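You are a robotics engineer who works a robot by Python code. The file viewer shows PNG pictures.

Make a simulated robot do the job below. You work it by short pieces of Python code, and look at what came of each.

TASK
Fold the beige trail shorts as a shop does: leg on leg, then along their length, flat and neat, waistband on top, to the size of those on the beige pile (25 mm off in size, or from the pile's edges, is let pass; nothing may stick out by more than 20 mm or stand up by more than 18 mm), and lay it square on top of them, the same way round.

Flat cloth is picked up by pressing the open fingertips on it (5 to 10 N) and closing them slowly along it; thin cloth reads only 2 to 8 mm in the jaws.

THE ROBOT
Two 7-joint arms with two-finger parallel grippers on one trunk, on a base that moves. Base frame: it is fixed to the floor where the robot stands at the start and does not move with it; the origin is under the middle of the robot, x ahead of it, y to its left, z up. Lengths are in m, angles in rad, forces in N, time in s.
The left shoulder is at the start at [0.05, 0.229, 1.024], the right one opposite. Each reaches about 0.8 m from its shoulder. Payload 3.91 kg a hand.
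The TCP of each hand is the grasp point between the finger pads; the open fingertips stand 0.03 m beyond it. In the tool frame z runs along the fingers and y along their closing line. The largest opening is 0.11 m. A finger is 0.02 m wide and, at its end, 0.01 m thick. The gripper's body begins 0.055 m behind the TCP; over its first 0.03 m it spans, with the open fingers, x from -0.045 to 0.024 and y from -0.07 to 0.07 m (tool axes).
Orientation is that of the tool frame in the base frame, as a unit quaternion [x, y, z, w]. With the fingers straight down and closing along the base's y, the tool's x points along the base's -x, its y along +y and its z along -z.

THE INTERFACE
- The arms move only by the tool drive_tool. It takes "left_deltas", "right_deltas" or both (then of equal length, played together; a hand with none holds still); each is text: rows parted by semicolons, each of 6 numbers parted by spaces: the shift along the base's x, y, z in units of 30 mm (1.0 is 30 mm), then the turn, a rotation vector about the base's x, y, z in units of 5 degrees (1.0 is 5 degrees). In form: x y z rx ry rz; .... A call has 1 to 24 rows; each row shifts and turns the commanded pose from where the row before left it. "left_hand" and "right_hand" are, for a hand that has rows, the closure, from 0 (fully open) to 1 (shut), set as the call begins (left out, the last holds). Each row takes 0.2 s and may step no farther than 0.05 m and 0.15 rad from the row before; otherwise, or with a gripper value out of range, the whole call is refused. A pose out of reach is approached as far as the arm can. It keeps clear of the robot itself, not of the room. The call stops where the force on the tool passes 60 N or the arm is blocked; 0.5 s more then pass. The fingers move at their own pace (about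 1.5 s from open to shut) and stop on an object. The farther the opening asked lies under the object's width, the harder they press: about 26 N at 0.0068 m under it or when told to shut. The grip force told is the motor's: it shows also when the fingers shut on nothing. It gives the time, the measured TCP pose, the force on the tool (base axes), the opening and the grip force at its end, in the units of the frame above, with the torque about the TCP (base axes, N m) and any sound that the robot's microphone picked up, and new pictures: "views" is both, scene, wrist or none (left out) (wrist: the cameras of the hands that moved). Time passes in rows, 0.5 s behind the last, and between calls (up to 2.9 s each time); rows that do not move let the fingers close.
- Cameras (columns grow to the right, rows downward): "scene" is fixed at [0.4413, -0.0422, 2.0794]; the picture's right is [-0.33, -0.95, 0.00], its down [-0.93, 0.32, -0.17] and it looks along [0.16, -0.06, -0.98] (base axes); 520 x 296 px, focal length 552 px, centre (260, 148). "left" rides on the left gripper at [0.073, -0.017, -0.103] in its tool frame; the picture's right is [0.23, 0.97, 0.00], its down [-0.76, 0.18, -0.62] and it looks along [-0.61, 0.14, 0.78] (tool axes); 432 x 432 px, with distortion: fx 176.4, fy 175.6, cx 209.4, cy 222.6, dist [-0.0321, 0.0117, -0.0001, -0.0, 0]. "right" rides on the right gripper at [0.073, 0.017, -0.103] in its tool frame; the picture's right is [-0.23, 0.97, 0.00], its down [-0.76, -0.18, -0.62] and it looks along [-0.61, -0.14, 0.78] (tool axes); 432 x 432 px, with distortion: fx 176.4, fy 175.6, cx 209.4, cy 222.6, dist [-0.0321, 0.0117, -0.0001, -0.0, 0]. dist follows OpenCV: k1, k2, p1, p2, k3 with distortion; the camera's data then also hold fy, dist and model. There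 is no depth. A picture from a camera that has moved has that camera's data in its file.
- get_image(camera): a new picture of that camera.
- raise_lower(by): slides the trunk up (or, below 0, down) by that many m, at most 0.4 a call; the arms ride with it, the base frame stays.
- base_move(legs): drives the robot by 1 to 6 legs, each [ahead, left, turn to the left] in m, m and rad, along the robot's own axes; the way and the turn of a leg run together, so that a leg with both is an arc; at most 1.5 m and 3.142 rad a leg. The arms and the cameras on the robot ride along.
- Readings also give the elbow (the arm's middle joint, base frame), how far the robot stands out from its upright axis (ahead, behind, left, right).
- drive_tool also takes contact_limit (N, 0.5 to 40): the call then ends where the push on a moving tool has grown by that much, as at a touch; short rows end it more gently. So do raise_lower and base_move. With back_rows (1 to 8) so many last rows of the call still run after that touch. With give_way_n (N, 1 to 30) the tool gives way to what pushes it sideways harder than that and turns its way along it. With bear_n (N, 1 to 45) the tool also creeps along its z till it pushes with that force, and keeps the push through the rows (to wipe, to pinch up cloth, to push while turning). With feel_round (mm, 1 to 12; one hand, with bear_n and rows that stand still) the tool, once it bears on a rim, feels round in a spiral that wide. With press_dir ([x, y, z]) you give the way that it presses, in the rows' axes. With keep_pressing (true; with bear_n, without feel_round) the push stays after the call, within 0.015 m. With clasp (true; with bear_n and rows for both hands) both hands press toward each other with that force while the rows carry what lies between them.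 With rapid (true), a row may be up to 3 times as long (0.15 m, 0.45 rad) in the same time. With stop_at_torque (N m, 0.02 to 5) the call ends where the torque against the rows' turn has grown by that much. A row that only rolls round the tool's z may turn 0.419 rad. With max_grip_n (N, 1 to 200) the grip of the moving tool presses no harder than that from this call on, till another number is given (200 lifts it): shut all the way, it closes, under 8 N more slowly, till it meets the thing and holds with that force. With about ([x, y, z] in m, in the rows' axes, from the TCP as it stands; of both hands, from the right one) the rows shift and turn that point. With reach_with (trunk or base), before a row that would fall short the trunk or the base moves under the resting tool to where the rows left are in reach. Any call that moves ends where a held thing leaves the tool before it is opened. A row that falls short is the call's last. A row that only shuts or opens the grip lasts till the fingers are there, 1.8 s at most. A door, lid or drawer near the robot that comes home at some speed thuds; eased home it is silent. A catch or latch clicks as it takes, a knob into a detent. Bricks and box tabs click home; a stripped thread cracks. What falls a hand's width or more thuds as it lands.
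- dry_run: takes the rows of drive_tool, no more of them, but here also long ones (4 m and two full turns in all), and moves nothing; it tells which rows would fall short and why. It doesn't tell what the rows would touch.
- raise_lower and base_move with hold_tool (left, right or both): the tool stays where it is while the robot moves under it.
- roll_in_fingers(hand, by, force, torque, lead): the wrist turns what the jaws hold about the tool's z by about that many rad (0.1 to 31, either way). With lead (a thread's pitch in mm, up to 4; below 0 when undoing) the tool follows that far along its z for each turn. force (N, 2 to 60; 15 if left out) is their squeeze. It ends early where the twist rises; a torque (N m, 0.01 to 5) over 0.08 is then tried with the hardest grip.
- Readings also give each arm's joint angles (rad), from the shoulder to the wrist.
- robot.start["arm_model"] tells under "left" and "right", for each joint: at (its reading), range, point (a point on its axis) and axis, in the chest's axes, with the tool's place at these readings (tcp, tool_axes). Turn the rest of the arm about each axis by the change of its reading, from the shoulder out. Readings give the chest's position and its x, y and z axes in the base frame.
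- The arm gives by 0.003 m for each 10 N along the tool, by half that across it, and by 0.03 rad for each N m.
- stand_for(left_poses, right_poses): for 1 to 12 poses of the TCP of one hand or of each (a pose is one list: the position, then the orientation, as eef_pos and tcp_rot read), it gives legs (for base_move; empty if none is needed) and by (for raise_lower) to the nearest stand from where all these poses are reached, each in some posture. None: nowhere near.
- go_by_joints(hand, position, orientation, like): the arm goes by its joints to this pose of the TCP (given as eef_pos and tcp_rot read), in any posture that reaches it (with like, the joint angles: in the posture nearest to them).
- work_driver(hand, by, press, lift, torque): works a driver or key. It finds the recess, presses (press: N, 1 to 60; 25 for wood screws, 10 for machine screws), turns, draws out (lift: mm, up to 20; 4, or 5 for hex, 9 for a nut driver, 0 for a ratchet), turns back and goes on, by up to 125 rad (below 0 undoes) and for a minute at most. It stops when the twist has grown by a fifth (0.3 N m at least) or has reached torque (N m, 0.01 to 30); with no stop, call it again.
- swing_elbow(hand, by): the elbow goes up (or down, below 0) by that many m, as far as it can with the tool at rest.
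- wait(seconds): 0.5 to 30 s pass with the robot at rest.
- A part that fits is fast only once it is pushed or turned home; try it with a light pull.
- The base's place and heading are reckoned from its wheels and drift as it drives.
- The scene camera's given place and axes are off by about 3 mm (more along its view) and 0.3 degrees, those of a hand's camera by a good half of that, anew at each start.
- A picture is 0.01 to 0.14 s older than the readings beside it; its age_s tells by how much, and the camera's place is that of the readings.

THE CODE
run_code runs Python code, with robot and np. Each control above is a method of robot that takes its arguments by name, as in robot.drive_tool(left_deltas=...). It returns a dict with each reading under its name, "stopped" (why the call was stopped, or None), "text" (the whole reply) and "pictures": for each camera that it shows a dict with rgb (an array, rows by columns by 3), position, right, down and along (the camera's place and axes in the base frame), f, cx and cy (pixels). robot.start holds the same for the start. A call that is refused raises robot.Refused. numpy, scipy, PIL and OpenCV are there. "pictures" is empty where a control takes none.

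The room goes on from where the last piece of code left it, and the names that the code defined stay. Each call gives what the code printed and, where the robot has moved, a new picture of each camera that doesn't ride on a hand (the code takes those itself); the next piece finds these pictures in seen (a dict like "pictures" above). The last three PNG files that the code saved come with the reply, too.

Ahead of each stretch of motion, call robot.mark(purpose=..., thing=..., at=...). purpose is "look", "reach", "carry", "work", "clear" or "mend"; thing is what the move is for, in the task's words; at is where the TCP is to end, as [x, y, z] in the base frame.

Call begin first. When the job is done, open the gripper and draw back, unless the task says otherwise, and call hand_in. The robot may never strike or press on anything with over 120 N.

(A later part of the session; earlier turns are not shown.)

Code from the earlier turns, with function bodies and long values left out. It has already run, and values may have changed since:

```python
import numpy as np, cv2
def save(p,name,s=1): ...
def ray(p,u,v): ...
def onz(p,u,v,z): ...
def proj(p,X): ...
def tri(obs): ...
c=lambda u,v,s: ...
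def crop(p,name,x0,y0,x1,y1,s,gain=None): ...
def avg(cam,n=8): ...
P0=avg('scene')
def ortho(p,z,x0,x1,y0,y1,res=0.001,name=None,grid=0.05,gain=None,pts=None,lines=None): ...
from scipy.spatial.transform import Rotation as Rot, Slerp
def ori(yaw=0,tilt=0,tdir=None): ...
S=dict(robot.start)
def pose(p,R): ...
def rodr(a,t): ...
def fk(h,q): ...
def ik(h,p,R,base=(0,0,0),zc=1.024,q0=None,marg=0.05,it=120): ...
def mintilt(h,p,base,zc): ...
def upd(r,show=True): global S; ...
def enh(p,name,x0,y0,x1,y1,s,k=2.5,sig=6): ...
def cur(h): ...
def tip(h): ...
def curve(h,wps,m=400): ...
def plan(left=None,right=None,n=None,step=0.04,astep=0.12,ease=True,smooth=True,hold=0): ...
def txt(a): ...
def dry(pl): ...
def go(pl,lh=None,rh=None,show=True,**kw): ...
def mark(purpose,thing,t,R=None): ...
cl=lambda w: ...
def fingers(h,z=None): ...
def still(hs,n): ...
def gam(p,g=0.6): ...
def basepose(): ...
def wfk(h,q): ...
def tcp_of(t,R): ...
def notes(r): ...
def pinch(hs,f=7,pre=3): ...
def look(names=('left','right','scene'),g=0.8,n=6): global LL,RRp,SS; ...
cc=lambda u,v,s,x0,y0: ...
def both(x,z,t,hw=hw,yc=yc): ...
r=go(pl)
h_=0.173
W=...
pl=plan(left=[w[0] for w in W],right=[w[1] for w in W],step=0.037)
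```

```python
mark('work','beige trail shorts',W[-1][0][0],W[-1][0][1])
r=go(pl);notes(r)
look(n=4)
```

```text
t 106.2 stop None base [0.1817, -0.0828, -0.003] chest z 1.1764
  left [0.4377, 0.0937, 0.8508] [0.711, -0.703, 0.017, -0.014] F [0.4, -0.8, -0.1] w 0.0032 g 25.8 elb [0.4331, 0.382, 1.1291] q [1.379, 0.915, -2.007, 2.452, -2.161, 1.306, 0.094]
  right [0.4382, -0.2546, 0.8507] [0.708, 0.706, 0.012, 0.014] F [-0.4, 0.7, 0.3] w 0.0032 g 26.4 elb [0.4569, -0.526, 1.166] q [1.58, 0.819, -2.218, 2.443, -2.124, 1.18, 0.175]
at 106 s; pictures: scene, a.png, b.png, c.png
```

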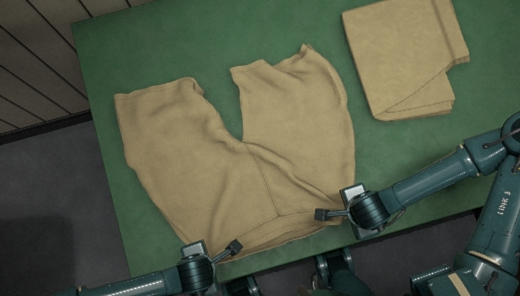

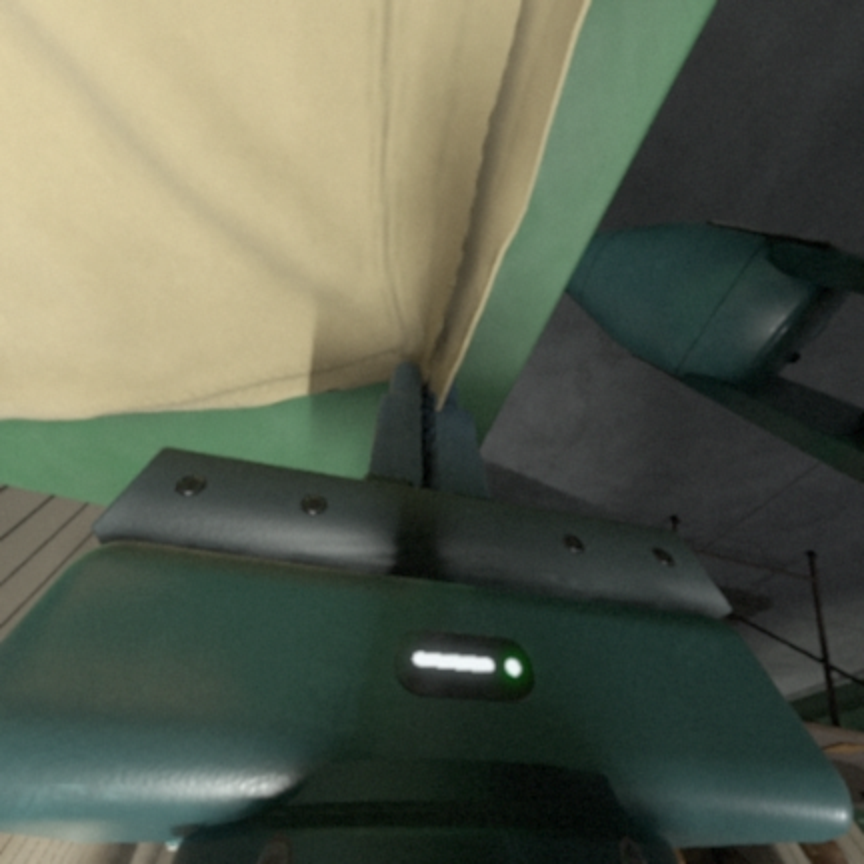

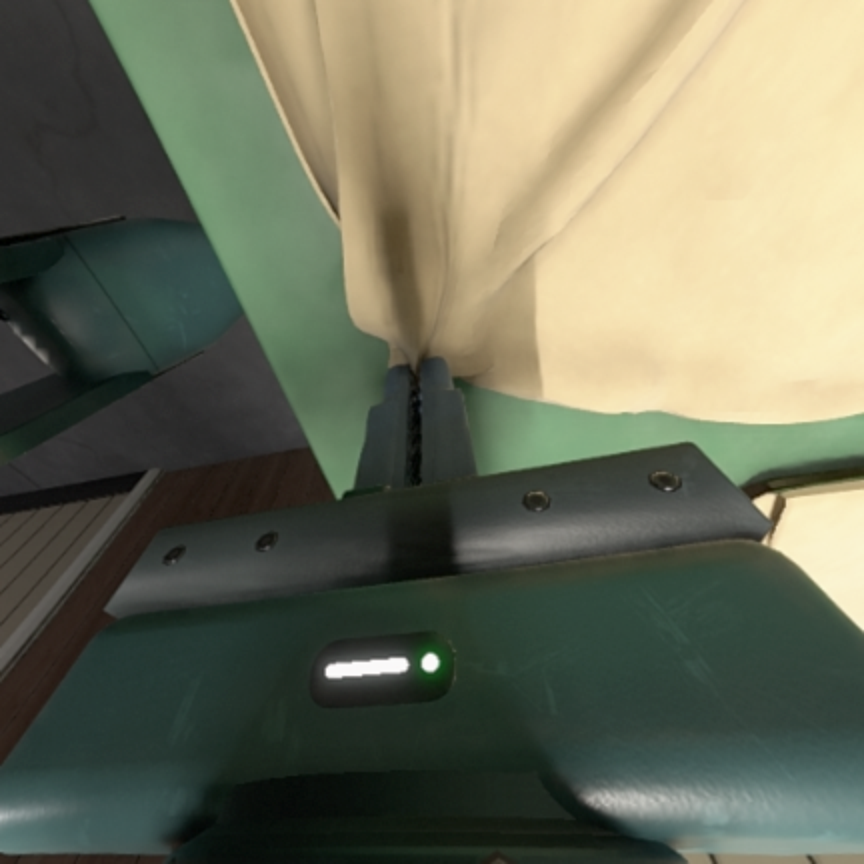

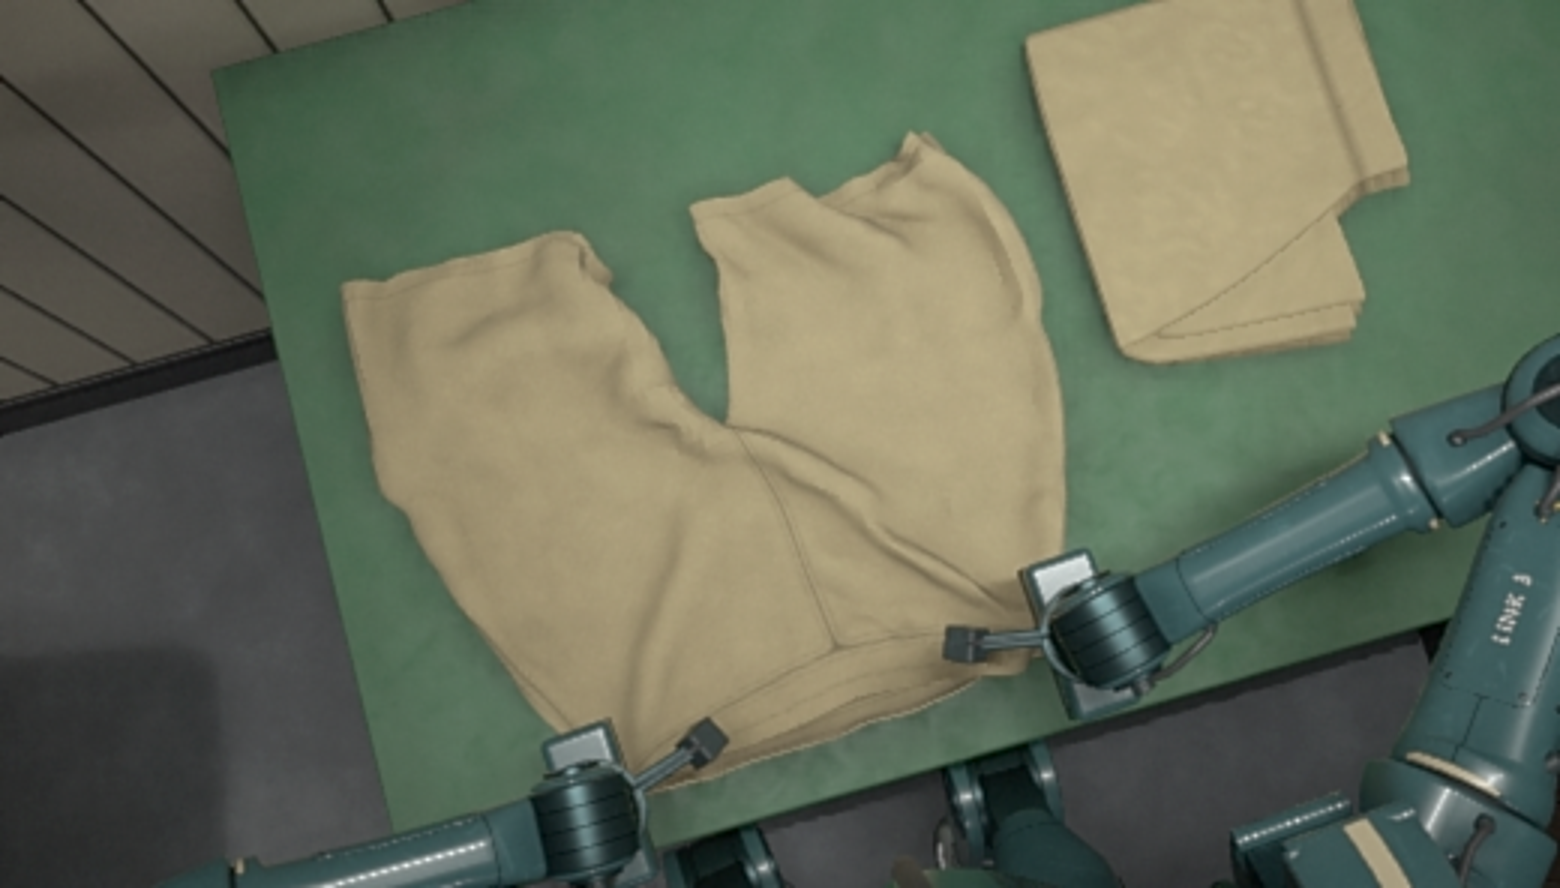

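```python
SS=avg('scene',16);FL0=SS
ZT=0.805
def oenh(p,z,x0,x1,y0,y1,res,name,k=2.2,sig=2.0,**kw):
    g=p['rgb'].astype(np.float32); b=cv2.GaussianBlur(g,(0,0),sig)
    q=dict(p); q['rgb']=np.clip(b*1.05+k*(g-b),0,255).astype(np.uint8)
    return ortho(q,z,x0,x1,y0,y1,res=res,name=name,**kw)
oenh(SS,0.81,0.36,0.96,-0.46,0.26,0.0006,'a.png')
oenh(P0,0.825,0.54,0.94,-0.72,-0.34,0.0004,'b.png',grid=0.02)
print(tip('left'),tip('right'))
```

```text
[0.43901546 0.09358021 0.82082909] [ 0.43930276 -0.2546864   0.8207204 ]
at 106 s; pictures: a.png, b.png
```

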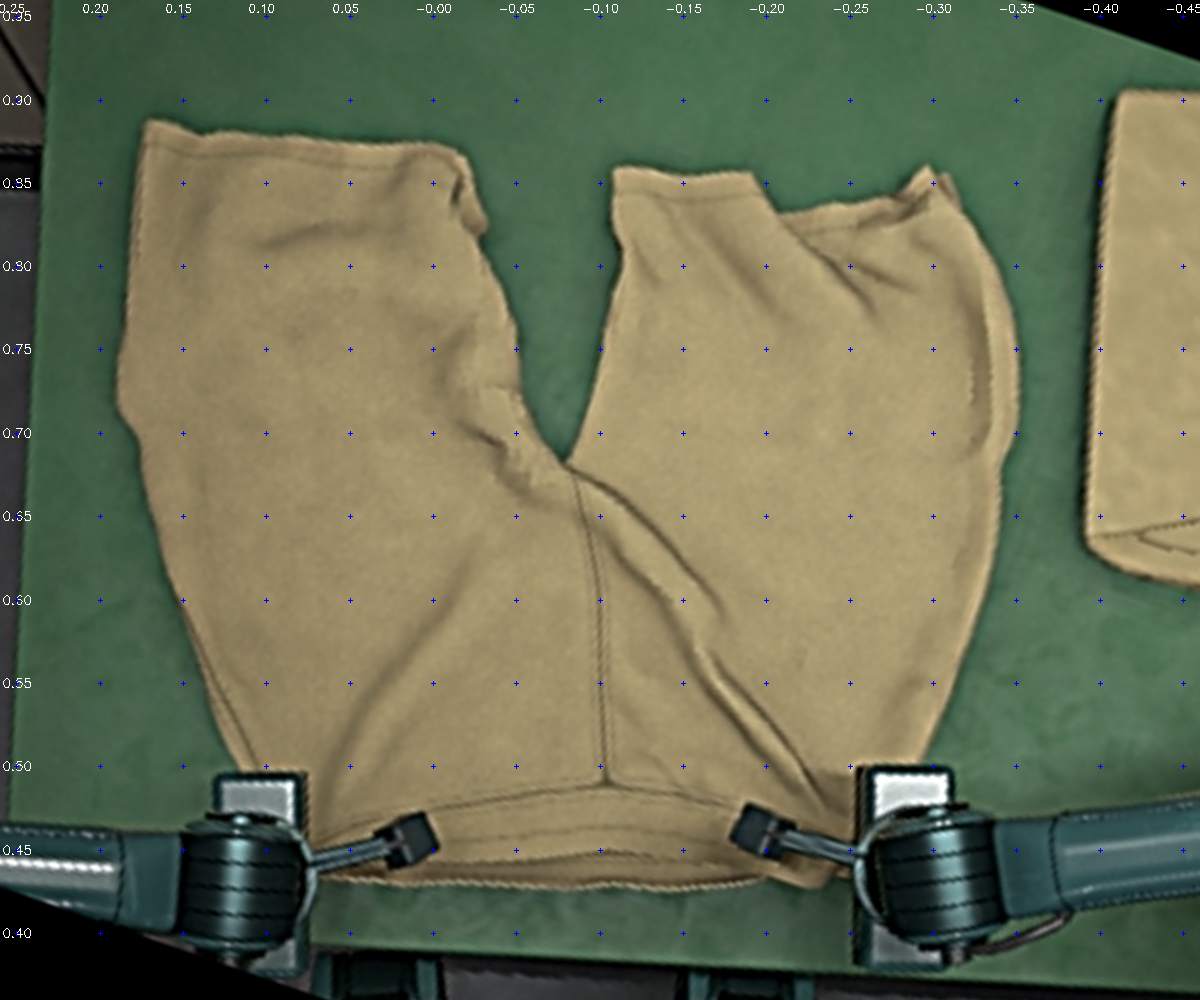

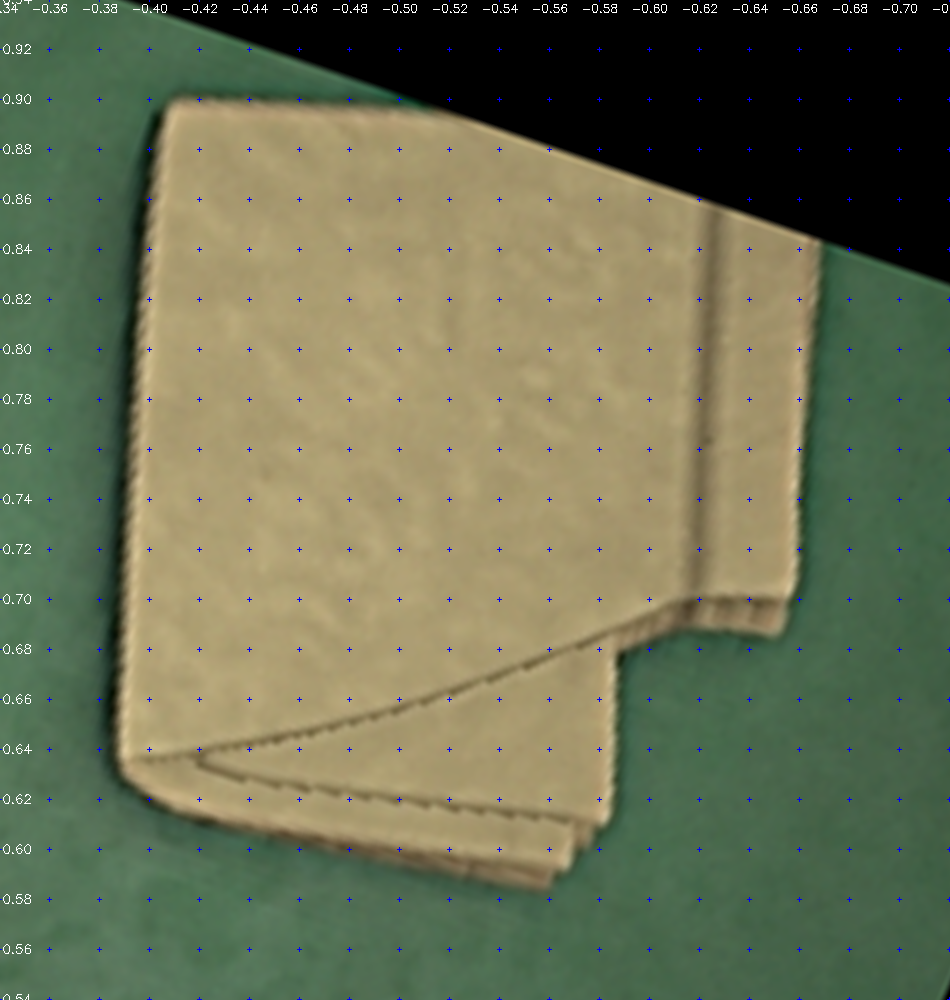

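```python
mark('clear','beige trail shorts',[0.44,-0.262,0.87],ori(-88))
pl=plan(right=[([0.439,-0.256,0.817],ori(-90,2,0))],n=3)
r=go(pl,rh=cl(0.036),show=False);notes(r)
RR=ori(-5,18,-3)
mark('reach','beige trail shorts',[0.845,-0.30,0.885],RR)
pl=plan(right=[([0.442,-0.268,0.875],ori(-86,2,0)),([0.62,-0.29,0.93],ori(-48,8,0)),([0.845,-0.30,0.885],RR)],step=0.04,astep=0.13)
dry(pl)
r=go(pl);notes(r)
look(n=4)
```

```text
rows 14
right hand would fall short: row 2 (row 2: joint 4 at its end (1 is at the shoulder); short by 0.013 m and 0.017 rad; another posture of the arm reaches the last pose; with reach_with the robot looks for a place from which the rows are in reach)
t 108.2 stop None base [0.1816, -0.0828, -0.003] chest z 1.1738
  left [0.4377, 0.0941, 0.8511] [0.711, -0.703, 0.017, -0.014] F [0.4, -0.3, -0.2] w 0.0032 g 25.6 elb [0.432, 0.3819, 1.128] q [1.386, 0.918, -2.004, 2.459, -2.152, 1.311, 0.093]
  right [0.4422, -0.2646, 0.8925] [0.69, 0.724, 0.013, 0.013] F [-0.3, 0.1, -0.1] w 0.036 g 0.0 elb [0.433, -0.5479, 1.1811] q [1.66, 0.927, -2.112, 2.515, -1.969, 1.26, 0.023]
  NOTE right hand out of reach, approached as far as the arm can: row 2 (row 2: joint 4 at its end (1 is at the shoulder); short by 0.013 m and 0.017 rad)
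at 108 s; pictures: scene, a.png, b.png, c.png
```

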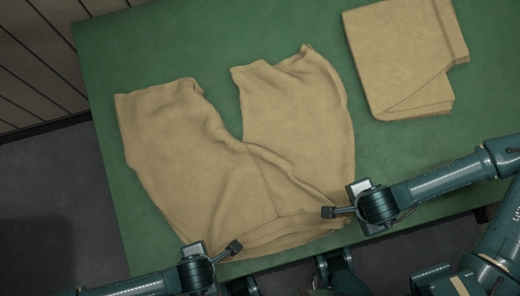

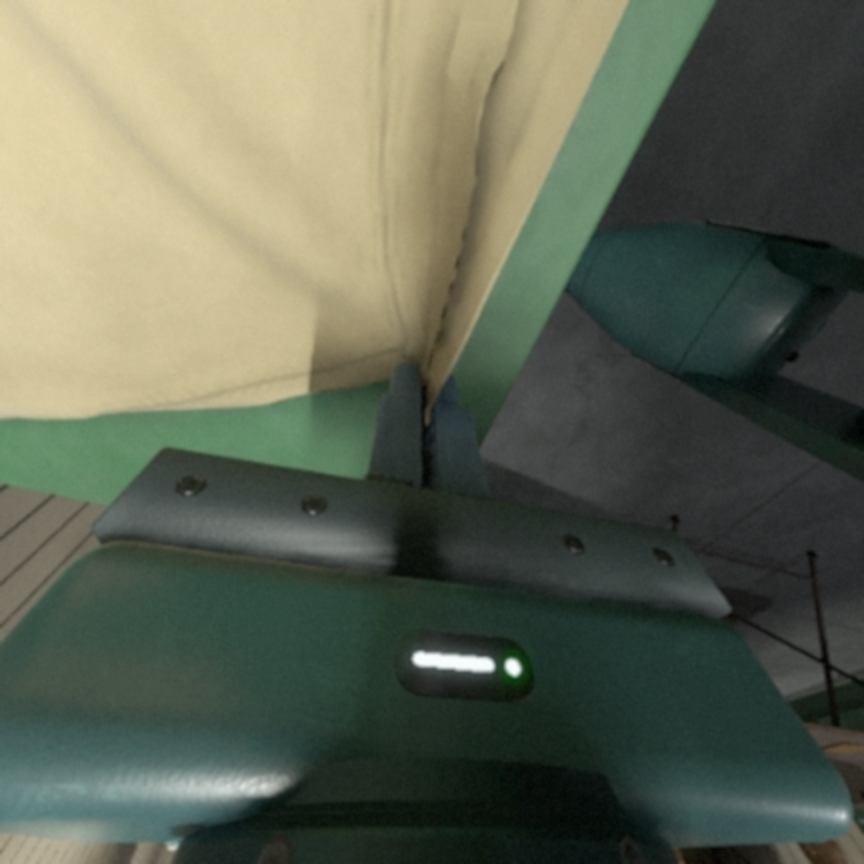

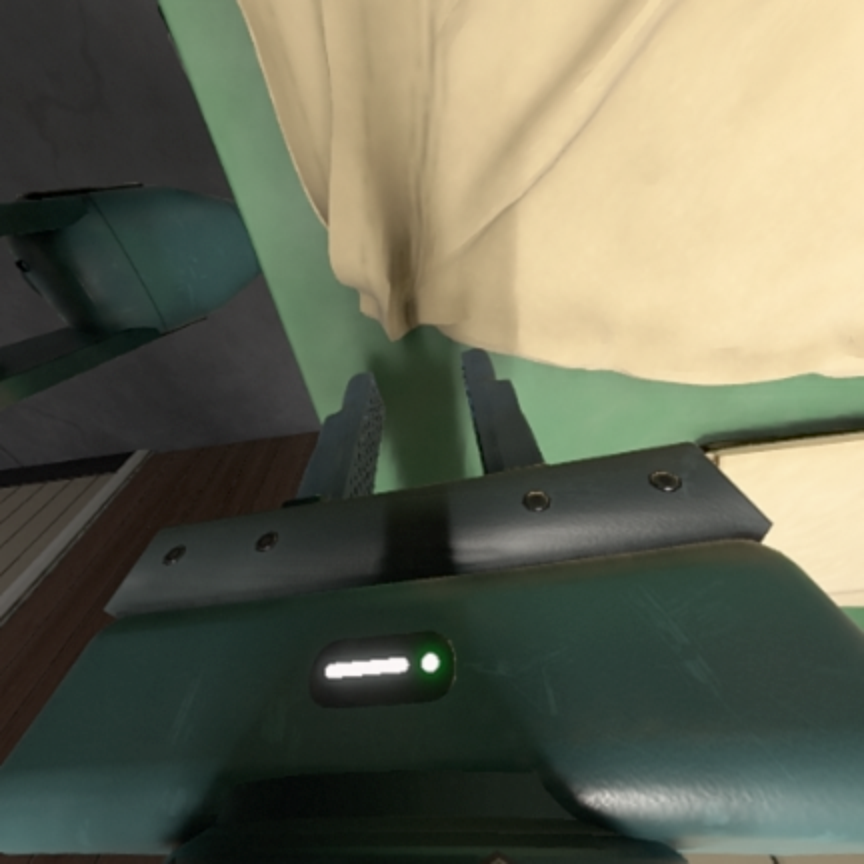

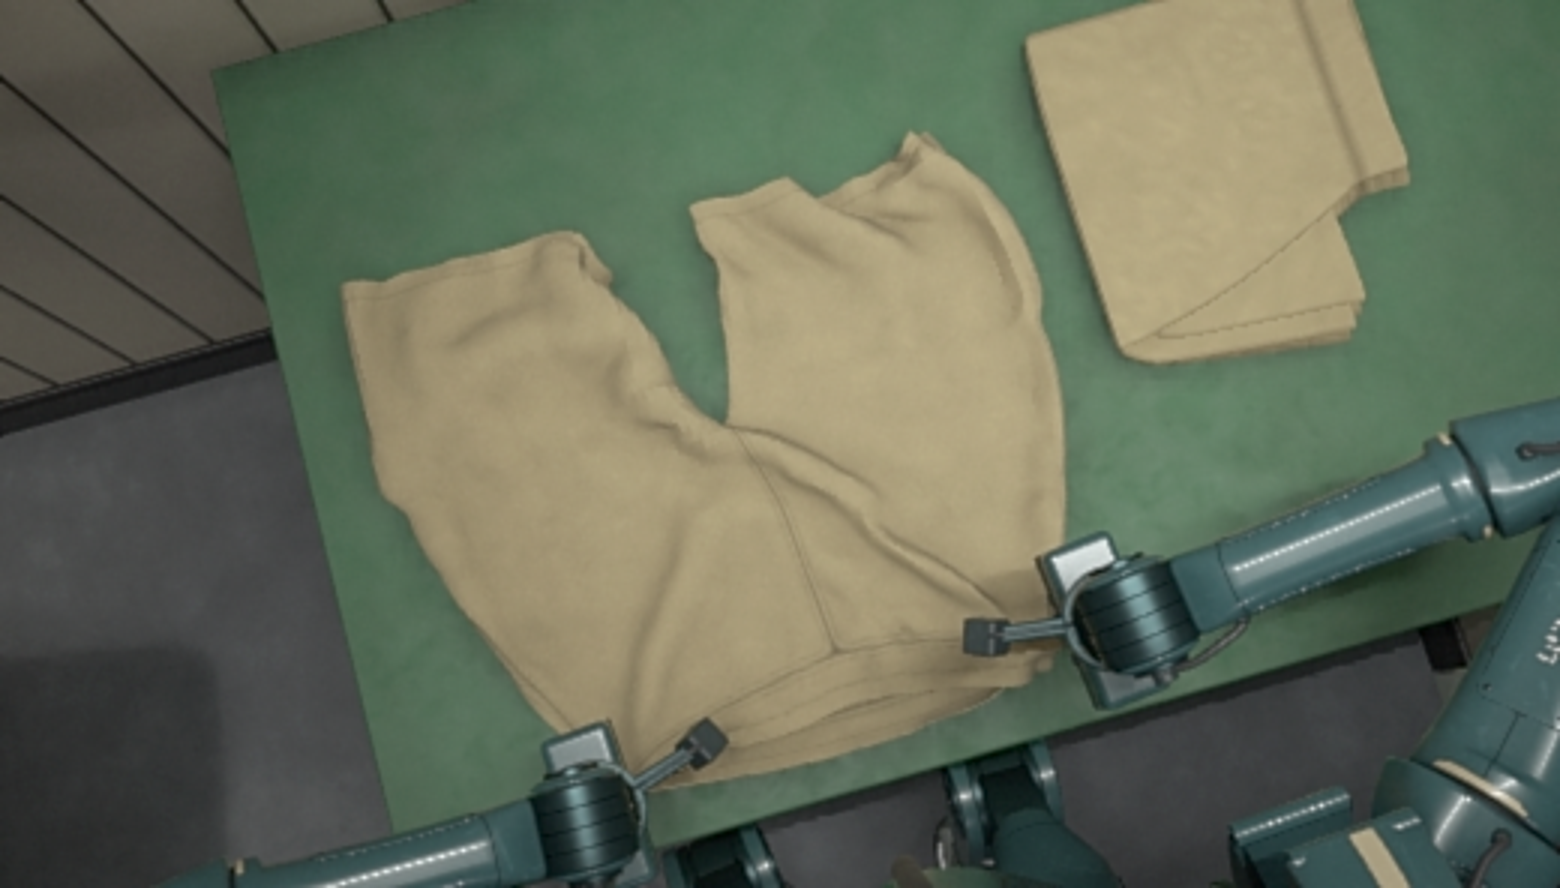

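```python
def dry(pl,quiet=False):
    N=len(next(iter(pl.values())))
    if N>24:
        k=int(np.ceil(N/24)); p2={}
        for h,a in pl.items():
            rows=[]
            for i in range(0,N,k):
                Q=Rot.identity()
                for r in a[i:i+k]: Q=Rot.from_rotvec(np.radians(r[3:]*5))*Q
                rows.append(np.r_[a[i:i+k,:3].sum(0),np.degrees(Q.as_rotvec())/5])
            p2[h]=np.array(rows)
        pl=p2
    t=robot.dry_run(**{h+'_deltas':txt(a) for h,a in pl.items()})['text']
    ok=t.startswith('every row is in reach')
    if not(ok and quiet): print('rows',N,t)
    return ok
def safe(pl,**kw):
    assert dry(pl,True),'out of reach'
    r=go(pl,**kw);notes(r);return r
pl=plan(right=[([0.50,-0.275,0.885],ori(-78,2,0)),([0.66,-0.29,0.91],ori(-42,8,0)),([0.845,-0.30,0.885],RR)],step=0.04,astep=0.13)
r=safe(pl)
RRp=avg('right',8);SS=avg('scene',8)
enh(RRp,'a.png',60,0,380,240,4,k=2.2,sig=8)
oenh(RRp,0.81,0.72,0.92,-0.42,-0.10,0.0003,'b.png',grid=0.02,lines=fingers('right'))
oenh(SS,0.81,0.36,0.96,-0.46,0.26,0.0006,'c.png')
```

```text
t 111.4 stop None base [0.1816, -0.0828, -0.003] chest z 1.1753
  left [0.4376, 0.0941, 0.8512] [0.711, -0.703, 0.017, -0.014] F [0.6, -0.3, -0.3] w 0.0032 g 26.5 elb [0.4319, 0.382, 1.129] q [1.381, 0.916, -2.007, 2.456, -2.157, 1.307, 0.093]
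  right [0.8351, -0.2999, 0.9125] [0.041, 0.987, -0.002, 0.156] F [-1.2, -0.1, -0.2] w 0.036 g 0.1 elb [0.5198, -0.4302, 1.1761] q [1.597, 0.454, -1.939, 1.037, -1.567, 1.026, -2.428]
at 111 s; pictures: scene, a.png, b.png, c.png
```

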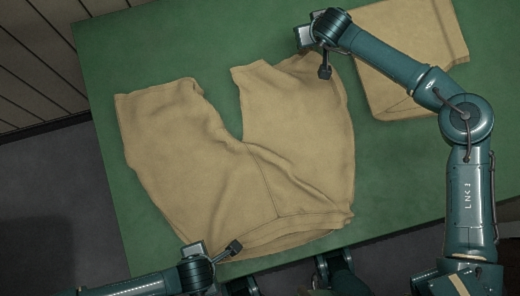

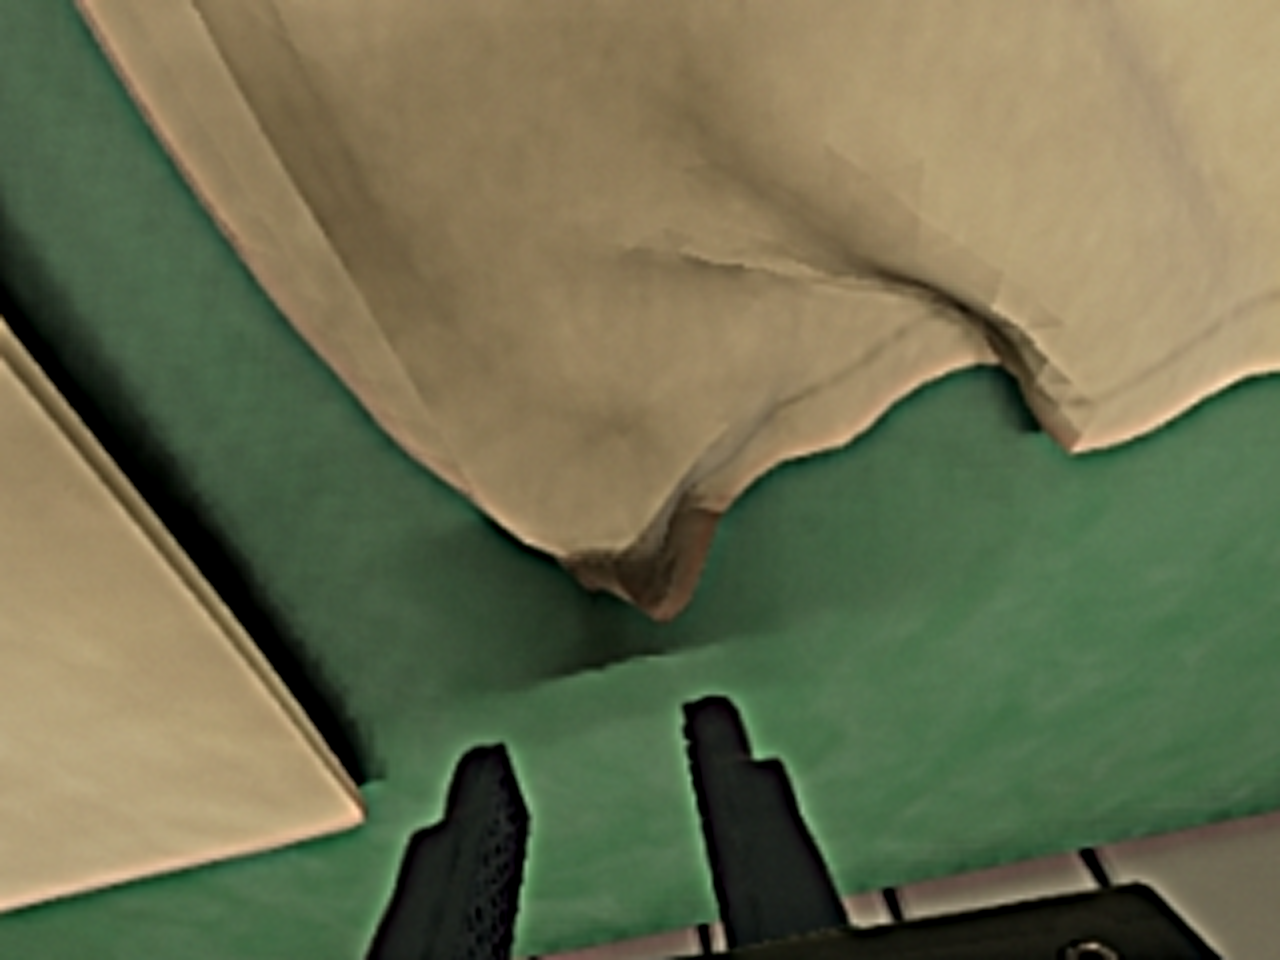

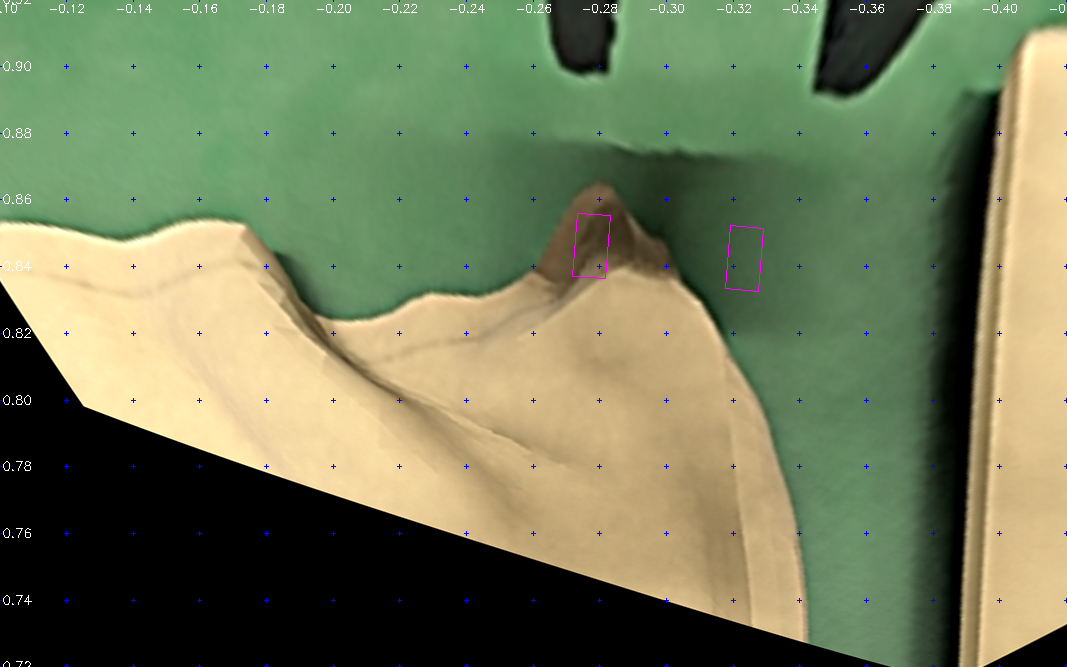

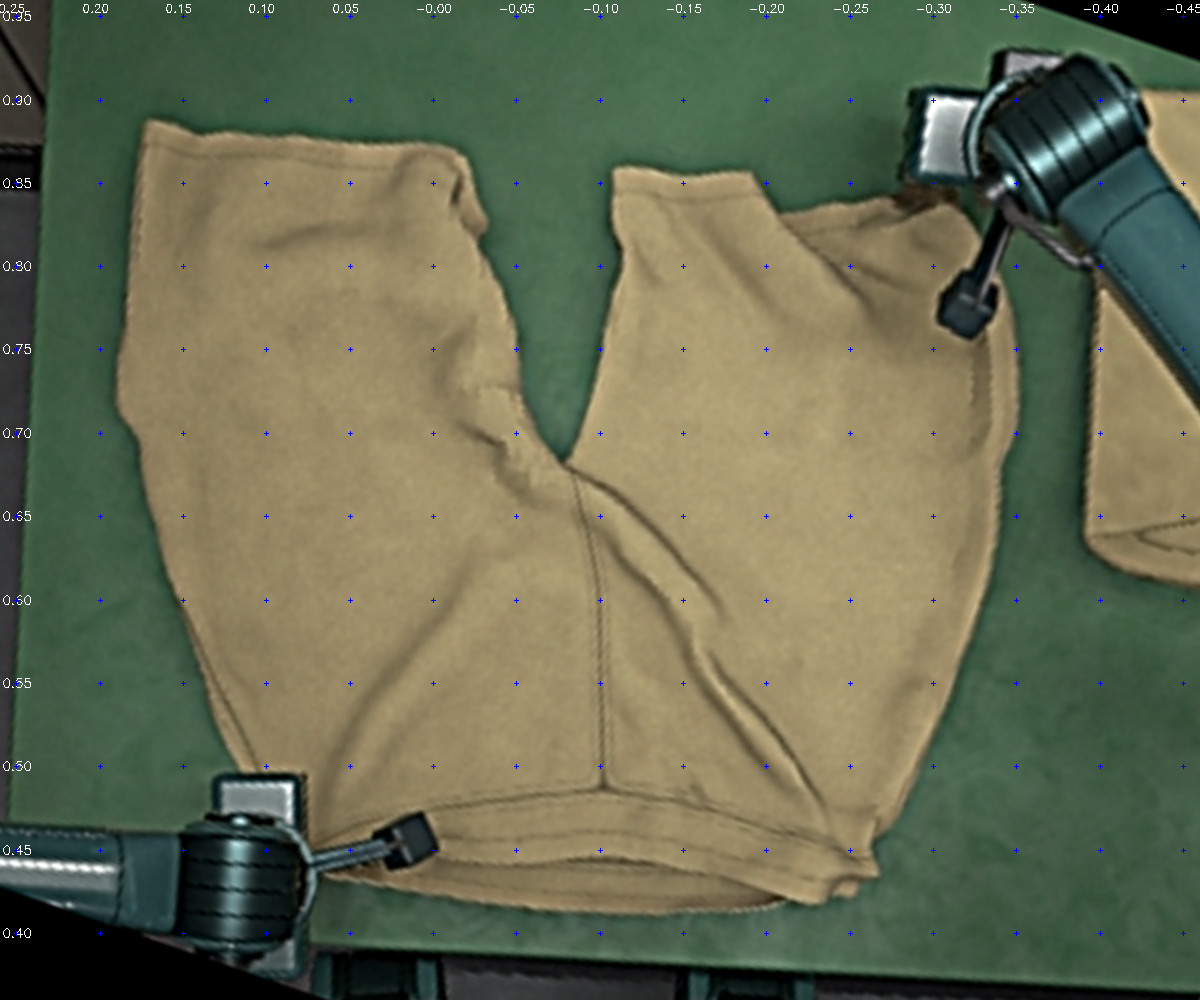

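```python
def touch(targets,zfast=0.022,zdown=-0.008,lim=5):
    """targets: {hand:(tip point at cloth level,Rot)}"""
    safe(plan(**{h:[(np.array(t)+[0,0,zfast],R)] for h,(t,R) in targets.items()},step=0.025),show=False)
    r=go(plan(**{h:[(np.array(t)+[0,0,zdown],R)] for h,(t,R) in targets.items()},step=0.012,ease=False),contact_limit=lim,show=False)
    for h in targets: print(h,tip(h).round(4),S[h+'_contact_force'])
    return r
RR=ori(-5,13)
t=np.array([0.838,-0.283,0.805])
mark('reach','beige trail shorts',t,RR)
r=touch({'right':(t,RR)})
mark('work','beige trail shorts',tip('right'),RR)
r=pinch(['right'])
RRp=avg('right',4);enh(gam(RRp,0.7),'a.png',100,60,340,240,4,k=2,sig=8)
```

```text
STOPPED stopped in row 3 (right hand): the force on the tool changed by as much as was asked; the commanded pose now lies on the row's line, as far along as the tool got
right [ 0.8383 -0.2833  0.8059] [-0.9, 0.0, 1.2]
t 121.0 stop None base [0.1816, -0.0828, -0.003] chest z 1.1755
  left [0.4371, 0.0941, 0.8513] [0.711, -0.703, 0.017, -0.014] F [0.6, -0.3, -0.2] w 0.0032 g 25.6 elb [0.4319, 0.382, 1.129] q [1.381, 0.916, -2.007, 2.456, -2.157, 1.307, 0.093]
  right [0.8333, -0.2821, 0.8346] [0.044, 0.993, -0.003, 0.111] F [-2.3, 0.6, 6.7] w 0.0058 g 3.6 elb [0.5309, -0.3849, 1.1241] q [1.422, 0.302, -1.915, 0.766, -1.517, 1.012, -2.541]
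at 121 s; pictures: scene, a.png
```

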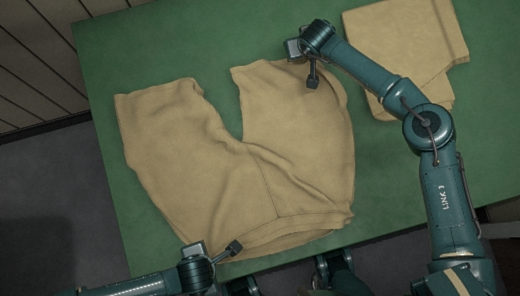

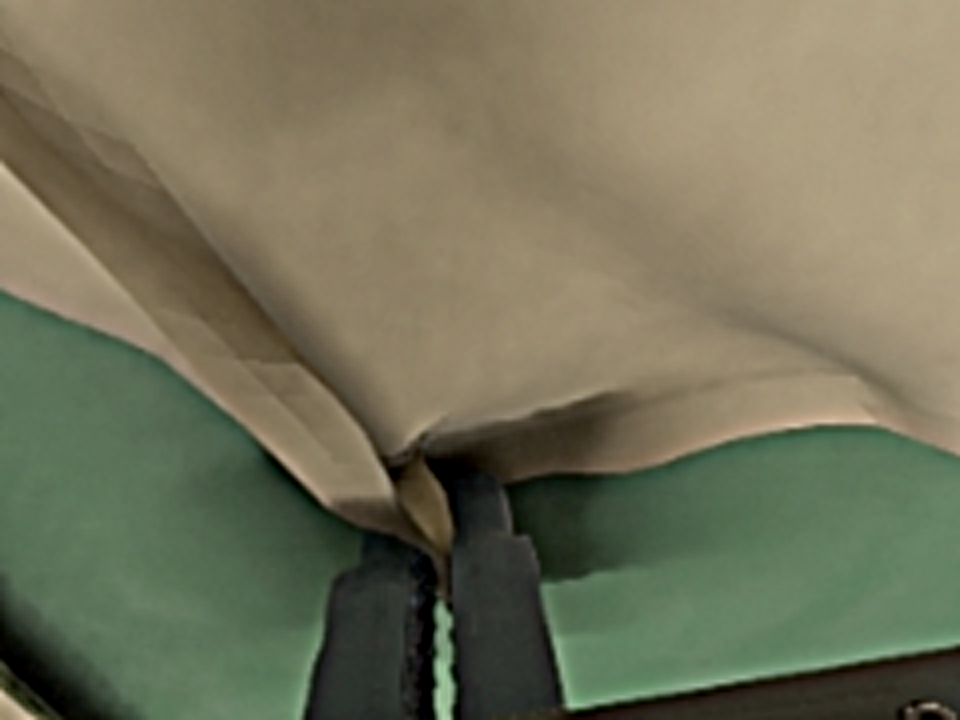

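```python
print(tip('left'),tip('right'),S['right_grip_width'])
RR=ori(-14,15,-14)
mark('work','beige trail shorts',[0.845,-0.35,0.825],RR)
pl=plan(right=[([0.839,-0.286,0.83],ori(-6,14)),([0.845,-0.32,0.85],ori(-10,15)),([0.846,-0.35,0.828],RR)],step=0.015)
r=safe(pl,rh=1.0)
RRp=avg('right',4);SS=avg('scene',8)
enh(RRp,'a.png',0,0,432,240,3,k=2.0,sig=8)
oenh(SS,0.81,0.36,0.96,-0.46,0.26,0.0006,'c.png')
```

```text
[0.43841546 0.09398021 0.82132909] [ 0.83990338 -0.28257163  0.80533957] 0.0058
t 123.0 stop None base [0.1816, -0.0828, -0.003] chest z 1.1755
  left [0.4376, 0.0939, 0.8512] [0.711, -0.703, 0.017, -0.014] F [0.4, -0.3, -0.2] w 0.0032 g 26.0 elb [0.4319, 0.382, 1.129] q [1.381, 0.916, -2.005, 2.456, -2.157, 1.307, 0.093]
  right [0.8374, -0.3486, 0.8528] [0.119, 0.984, -0.018, 0.132] F [-1.8, 0.9, -0.2] w 0.0029 g 26.0 elb [0.5199, -0.424, 1.1379] q [1.466, 0.435, -1.929, 0.841, -1.555, 1.0, -2.431]
at 123 s; pictures: scene, a.png, c.png
```

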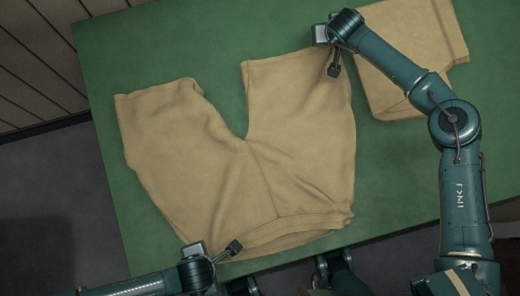

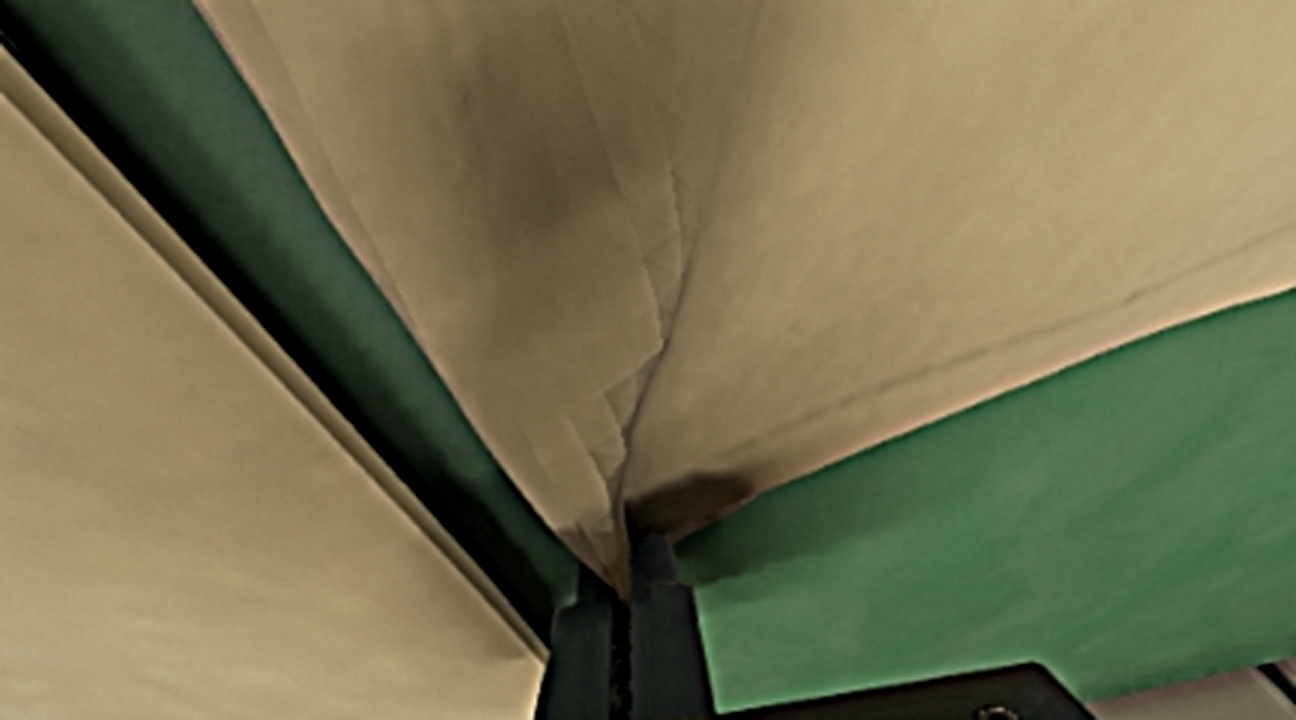

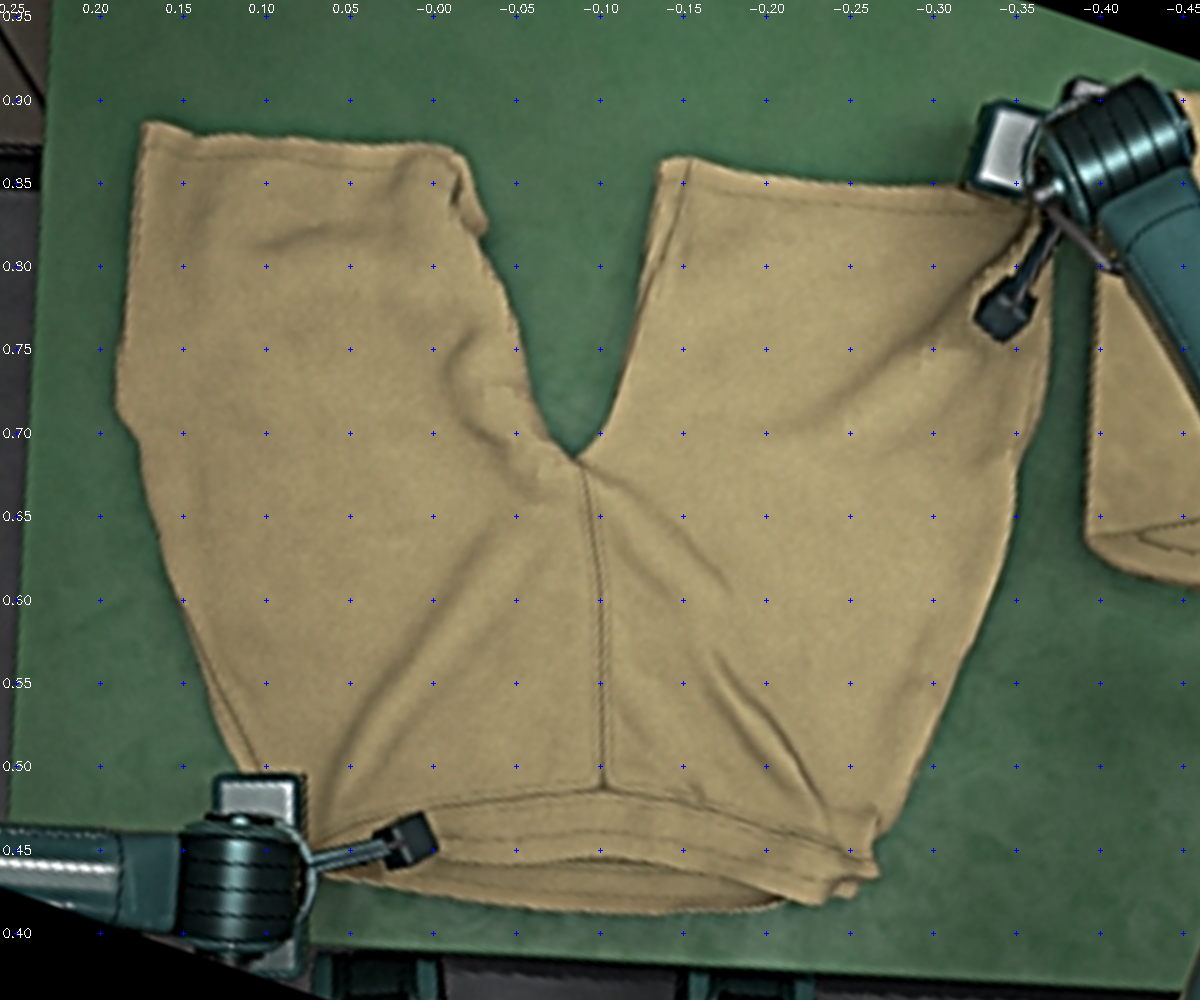

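```python
mark('clear','beige trail shorts',[0.415,0.095,0.85],ori(88,-10,0))
pl=plan(left=[([0.438,0.095,0.812],ori(90,-2,0))],right=[([0.846,-0.349,0.811],RR)],n=2)
r=safe(pl,show=False)
pl=plan(left=[([0.436,0.095,0.812],ori(90,-3,0)),([0.410,0.096,0.813],ori(90,-11,0)),([0.412,0.098,0.855],ori(86,-17,0))],
        right=[([0.846,-0.350,0.811],RR),([0.848,-0.367,0.812],RR),([0.842,-0.362,0.865],ori(-12,15,-12))],step=0.016)
pl={h:np.vstack([np.zeros((2,6)),a]) for h,a in pl.items()}
print(dry(pl))
```

```text
rows 9 every row is in reach
True
at 124 s; pictures: scene
```

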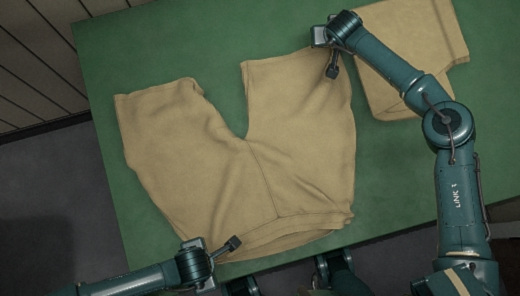

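```python
r=go(pl,lh=cl(0.018),rh=cl(0.016),show=False);notes(r)
RL=ori(5,26,3);RR=ori(-2,0)
mark('reach','beige trail shorts',[0.865,0.16,0.89],RL)
pl=plan(left=[([0.50,0.12,0.885],ori(72,-8,0)),([0.68,0.16,0.905],ori(36,12,0)),([0.865,0.16,0.89],RL)],
        right=[([0.78,-0.33,0.90],ori(-10,12,-10)),([0.63,-0.24,0.91],ori(-6,5,0)),([0.50,-0.14,0.91],RR)],step=0.04,astep=0.13)
r=safe(pl,lh=cl(0.036),rh=cl(0.036))
LL=avg('left',8);SS=avg('scene',8);RRp=avg('right',8)
oenh(LL,0.807,0.72,0.92,-0.06,0.26,0.0003,'a.png',grid=0.02,lines=fingers('left'))
oenh(RRp,0.807,0.38,0.58,-0.32,0.14,0.0004,'b.png',grid=0.02)
oenh(SS,0.81,0.36,0.96,-0.46,0.26,0.0006,'c.png')
```

```text
t 135.2 stop None base [0.1816, -0.0828, -0.003] chest z 1.1741
  left [0.8526, 0.159, 0.9167] [-0.042, 0.973, 0.003, 0.226] F [-0.9, -0.3, -0.3] w 0.0364 g 0.0 elb [0.51, 0.2889, 1.1579] q [1.529, 0.538, -1.805, 1.089, -1.791, 0.967, -2.379]
  right [0.4998, -0.1396, 0.9397] [0.018, 1.0, -0.001, 0.0] F [-0.4, 0.1, 0.0] w 0.0356 g 0.0 elb [0.518, -0.4271, 1.2149] q [1.737, 0.443, -1.892, 2.171, -1.585, 1.285, -1.4]
at 135 s; pictures: scene, a.png, b.png, c.png
```

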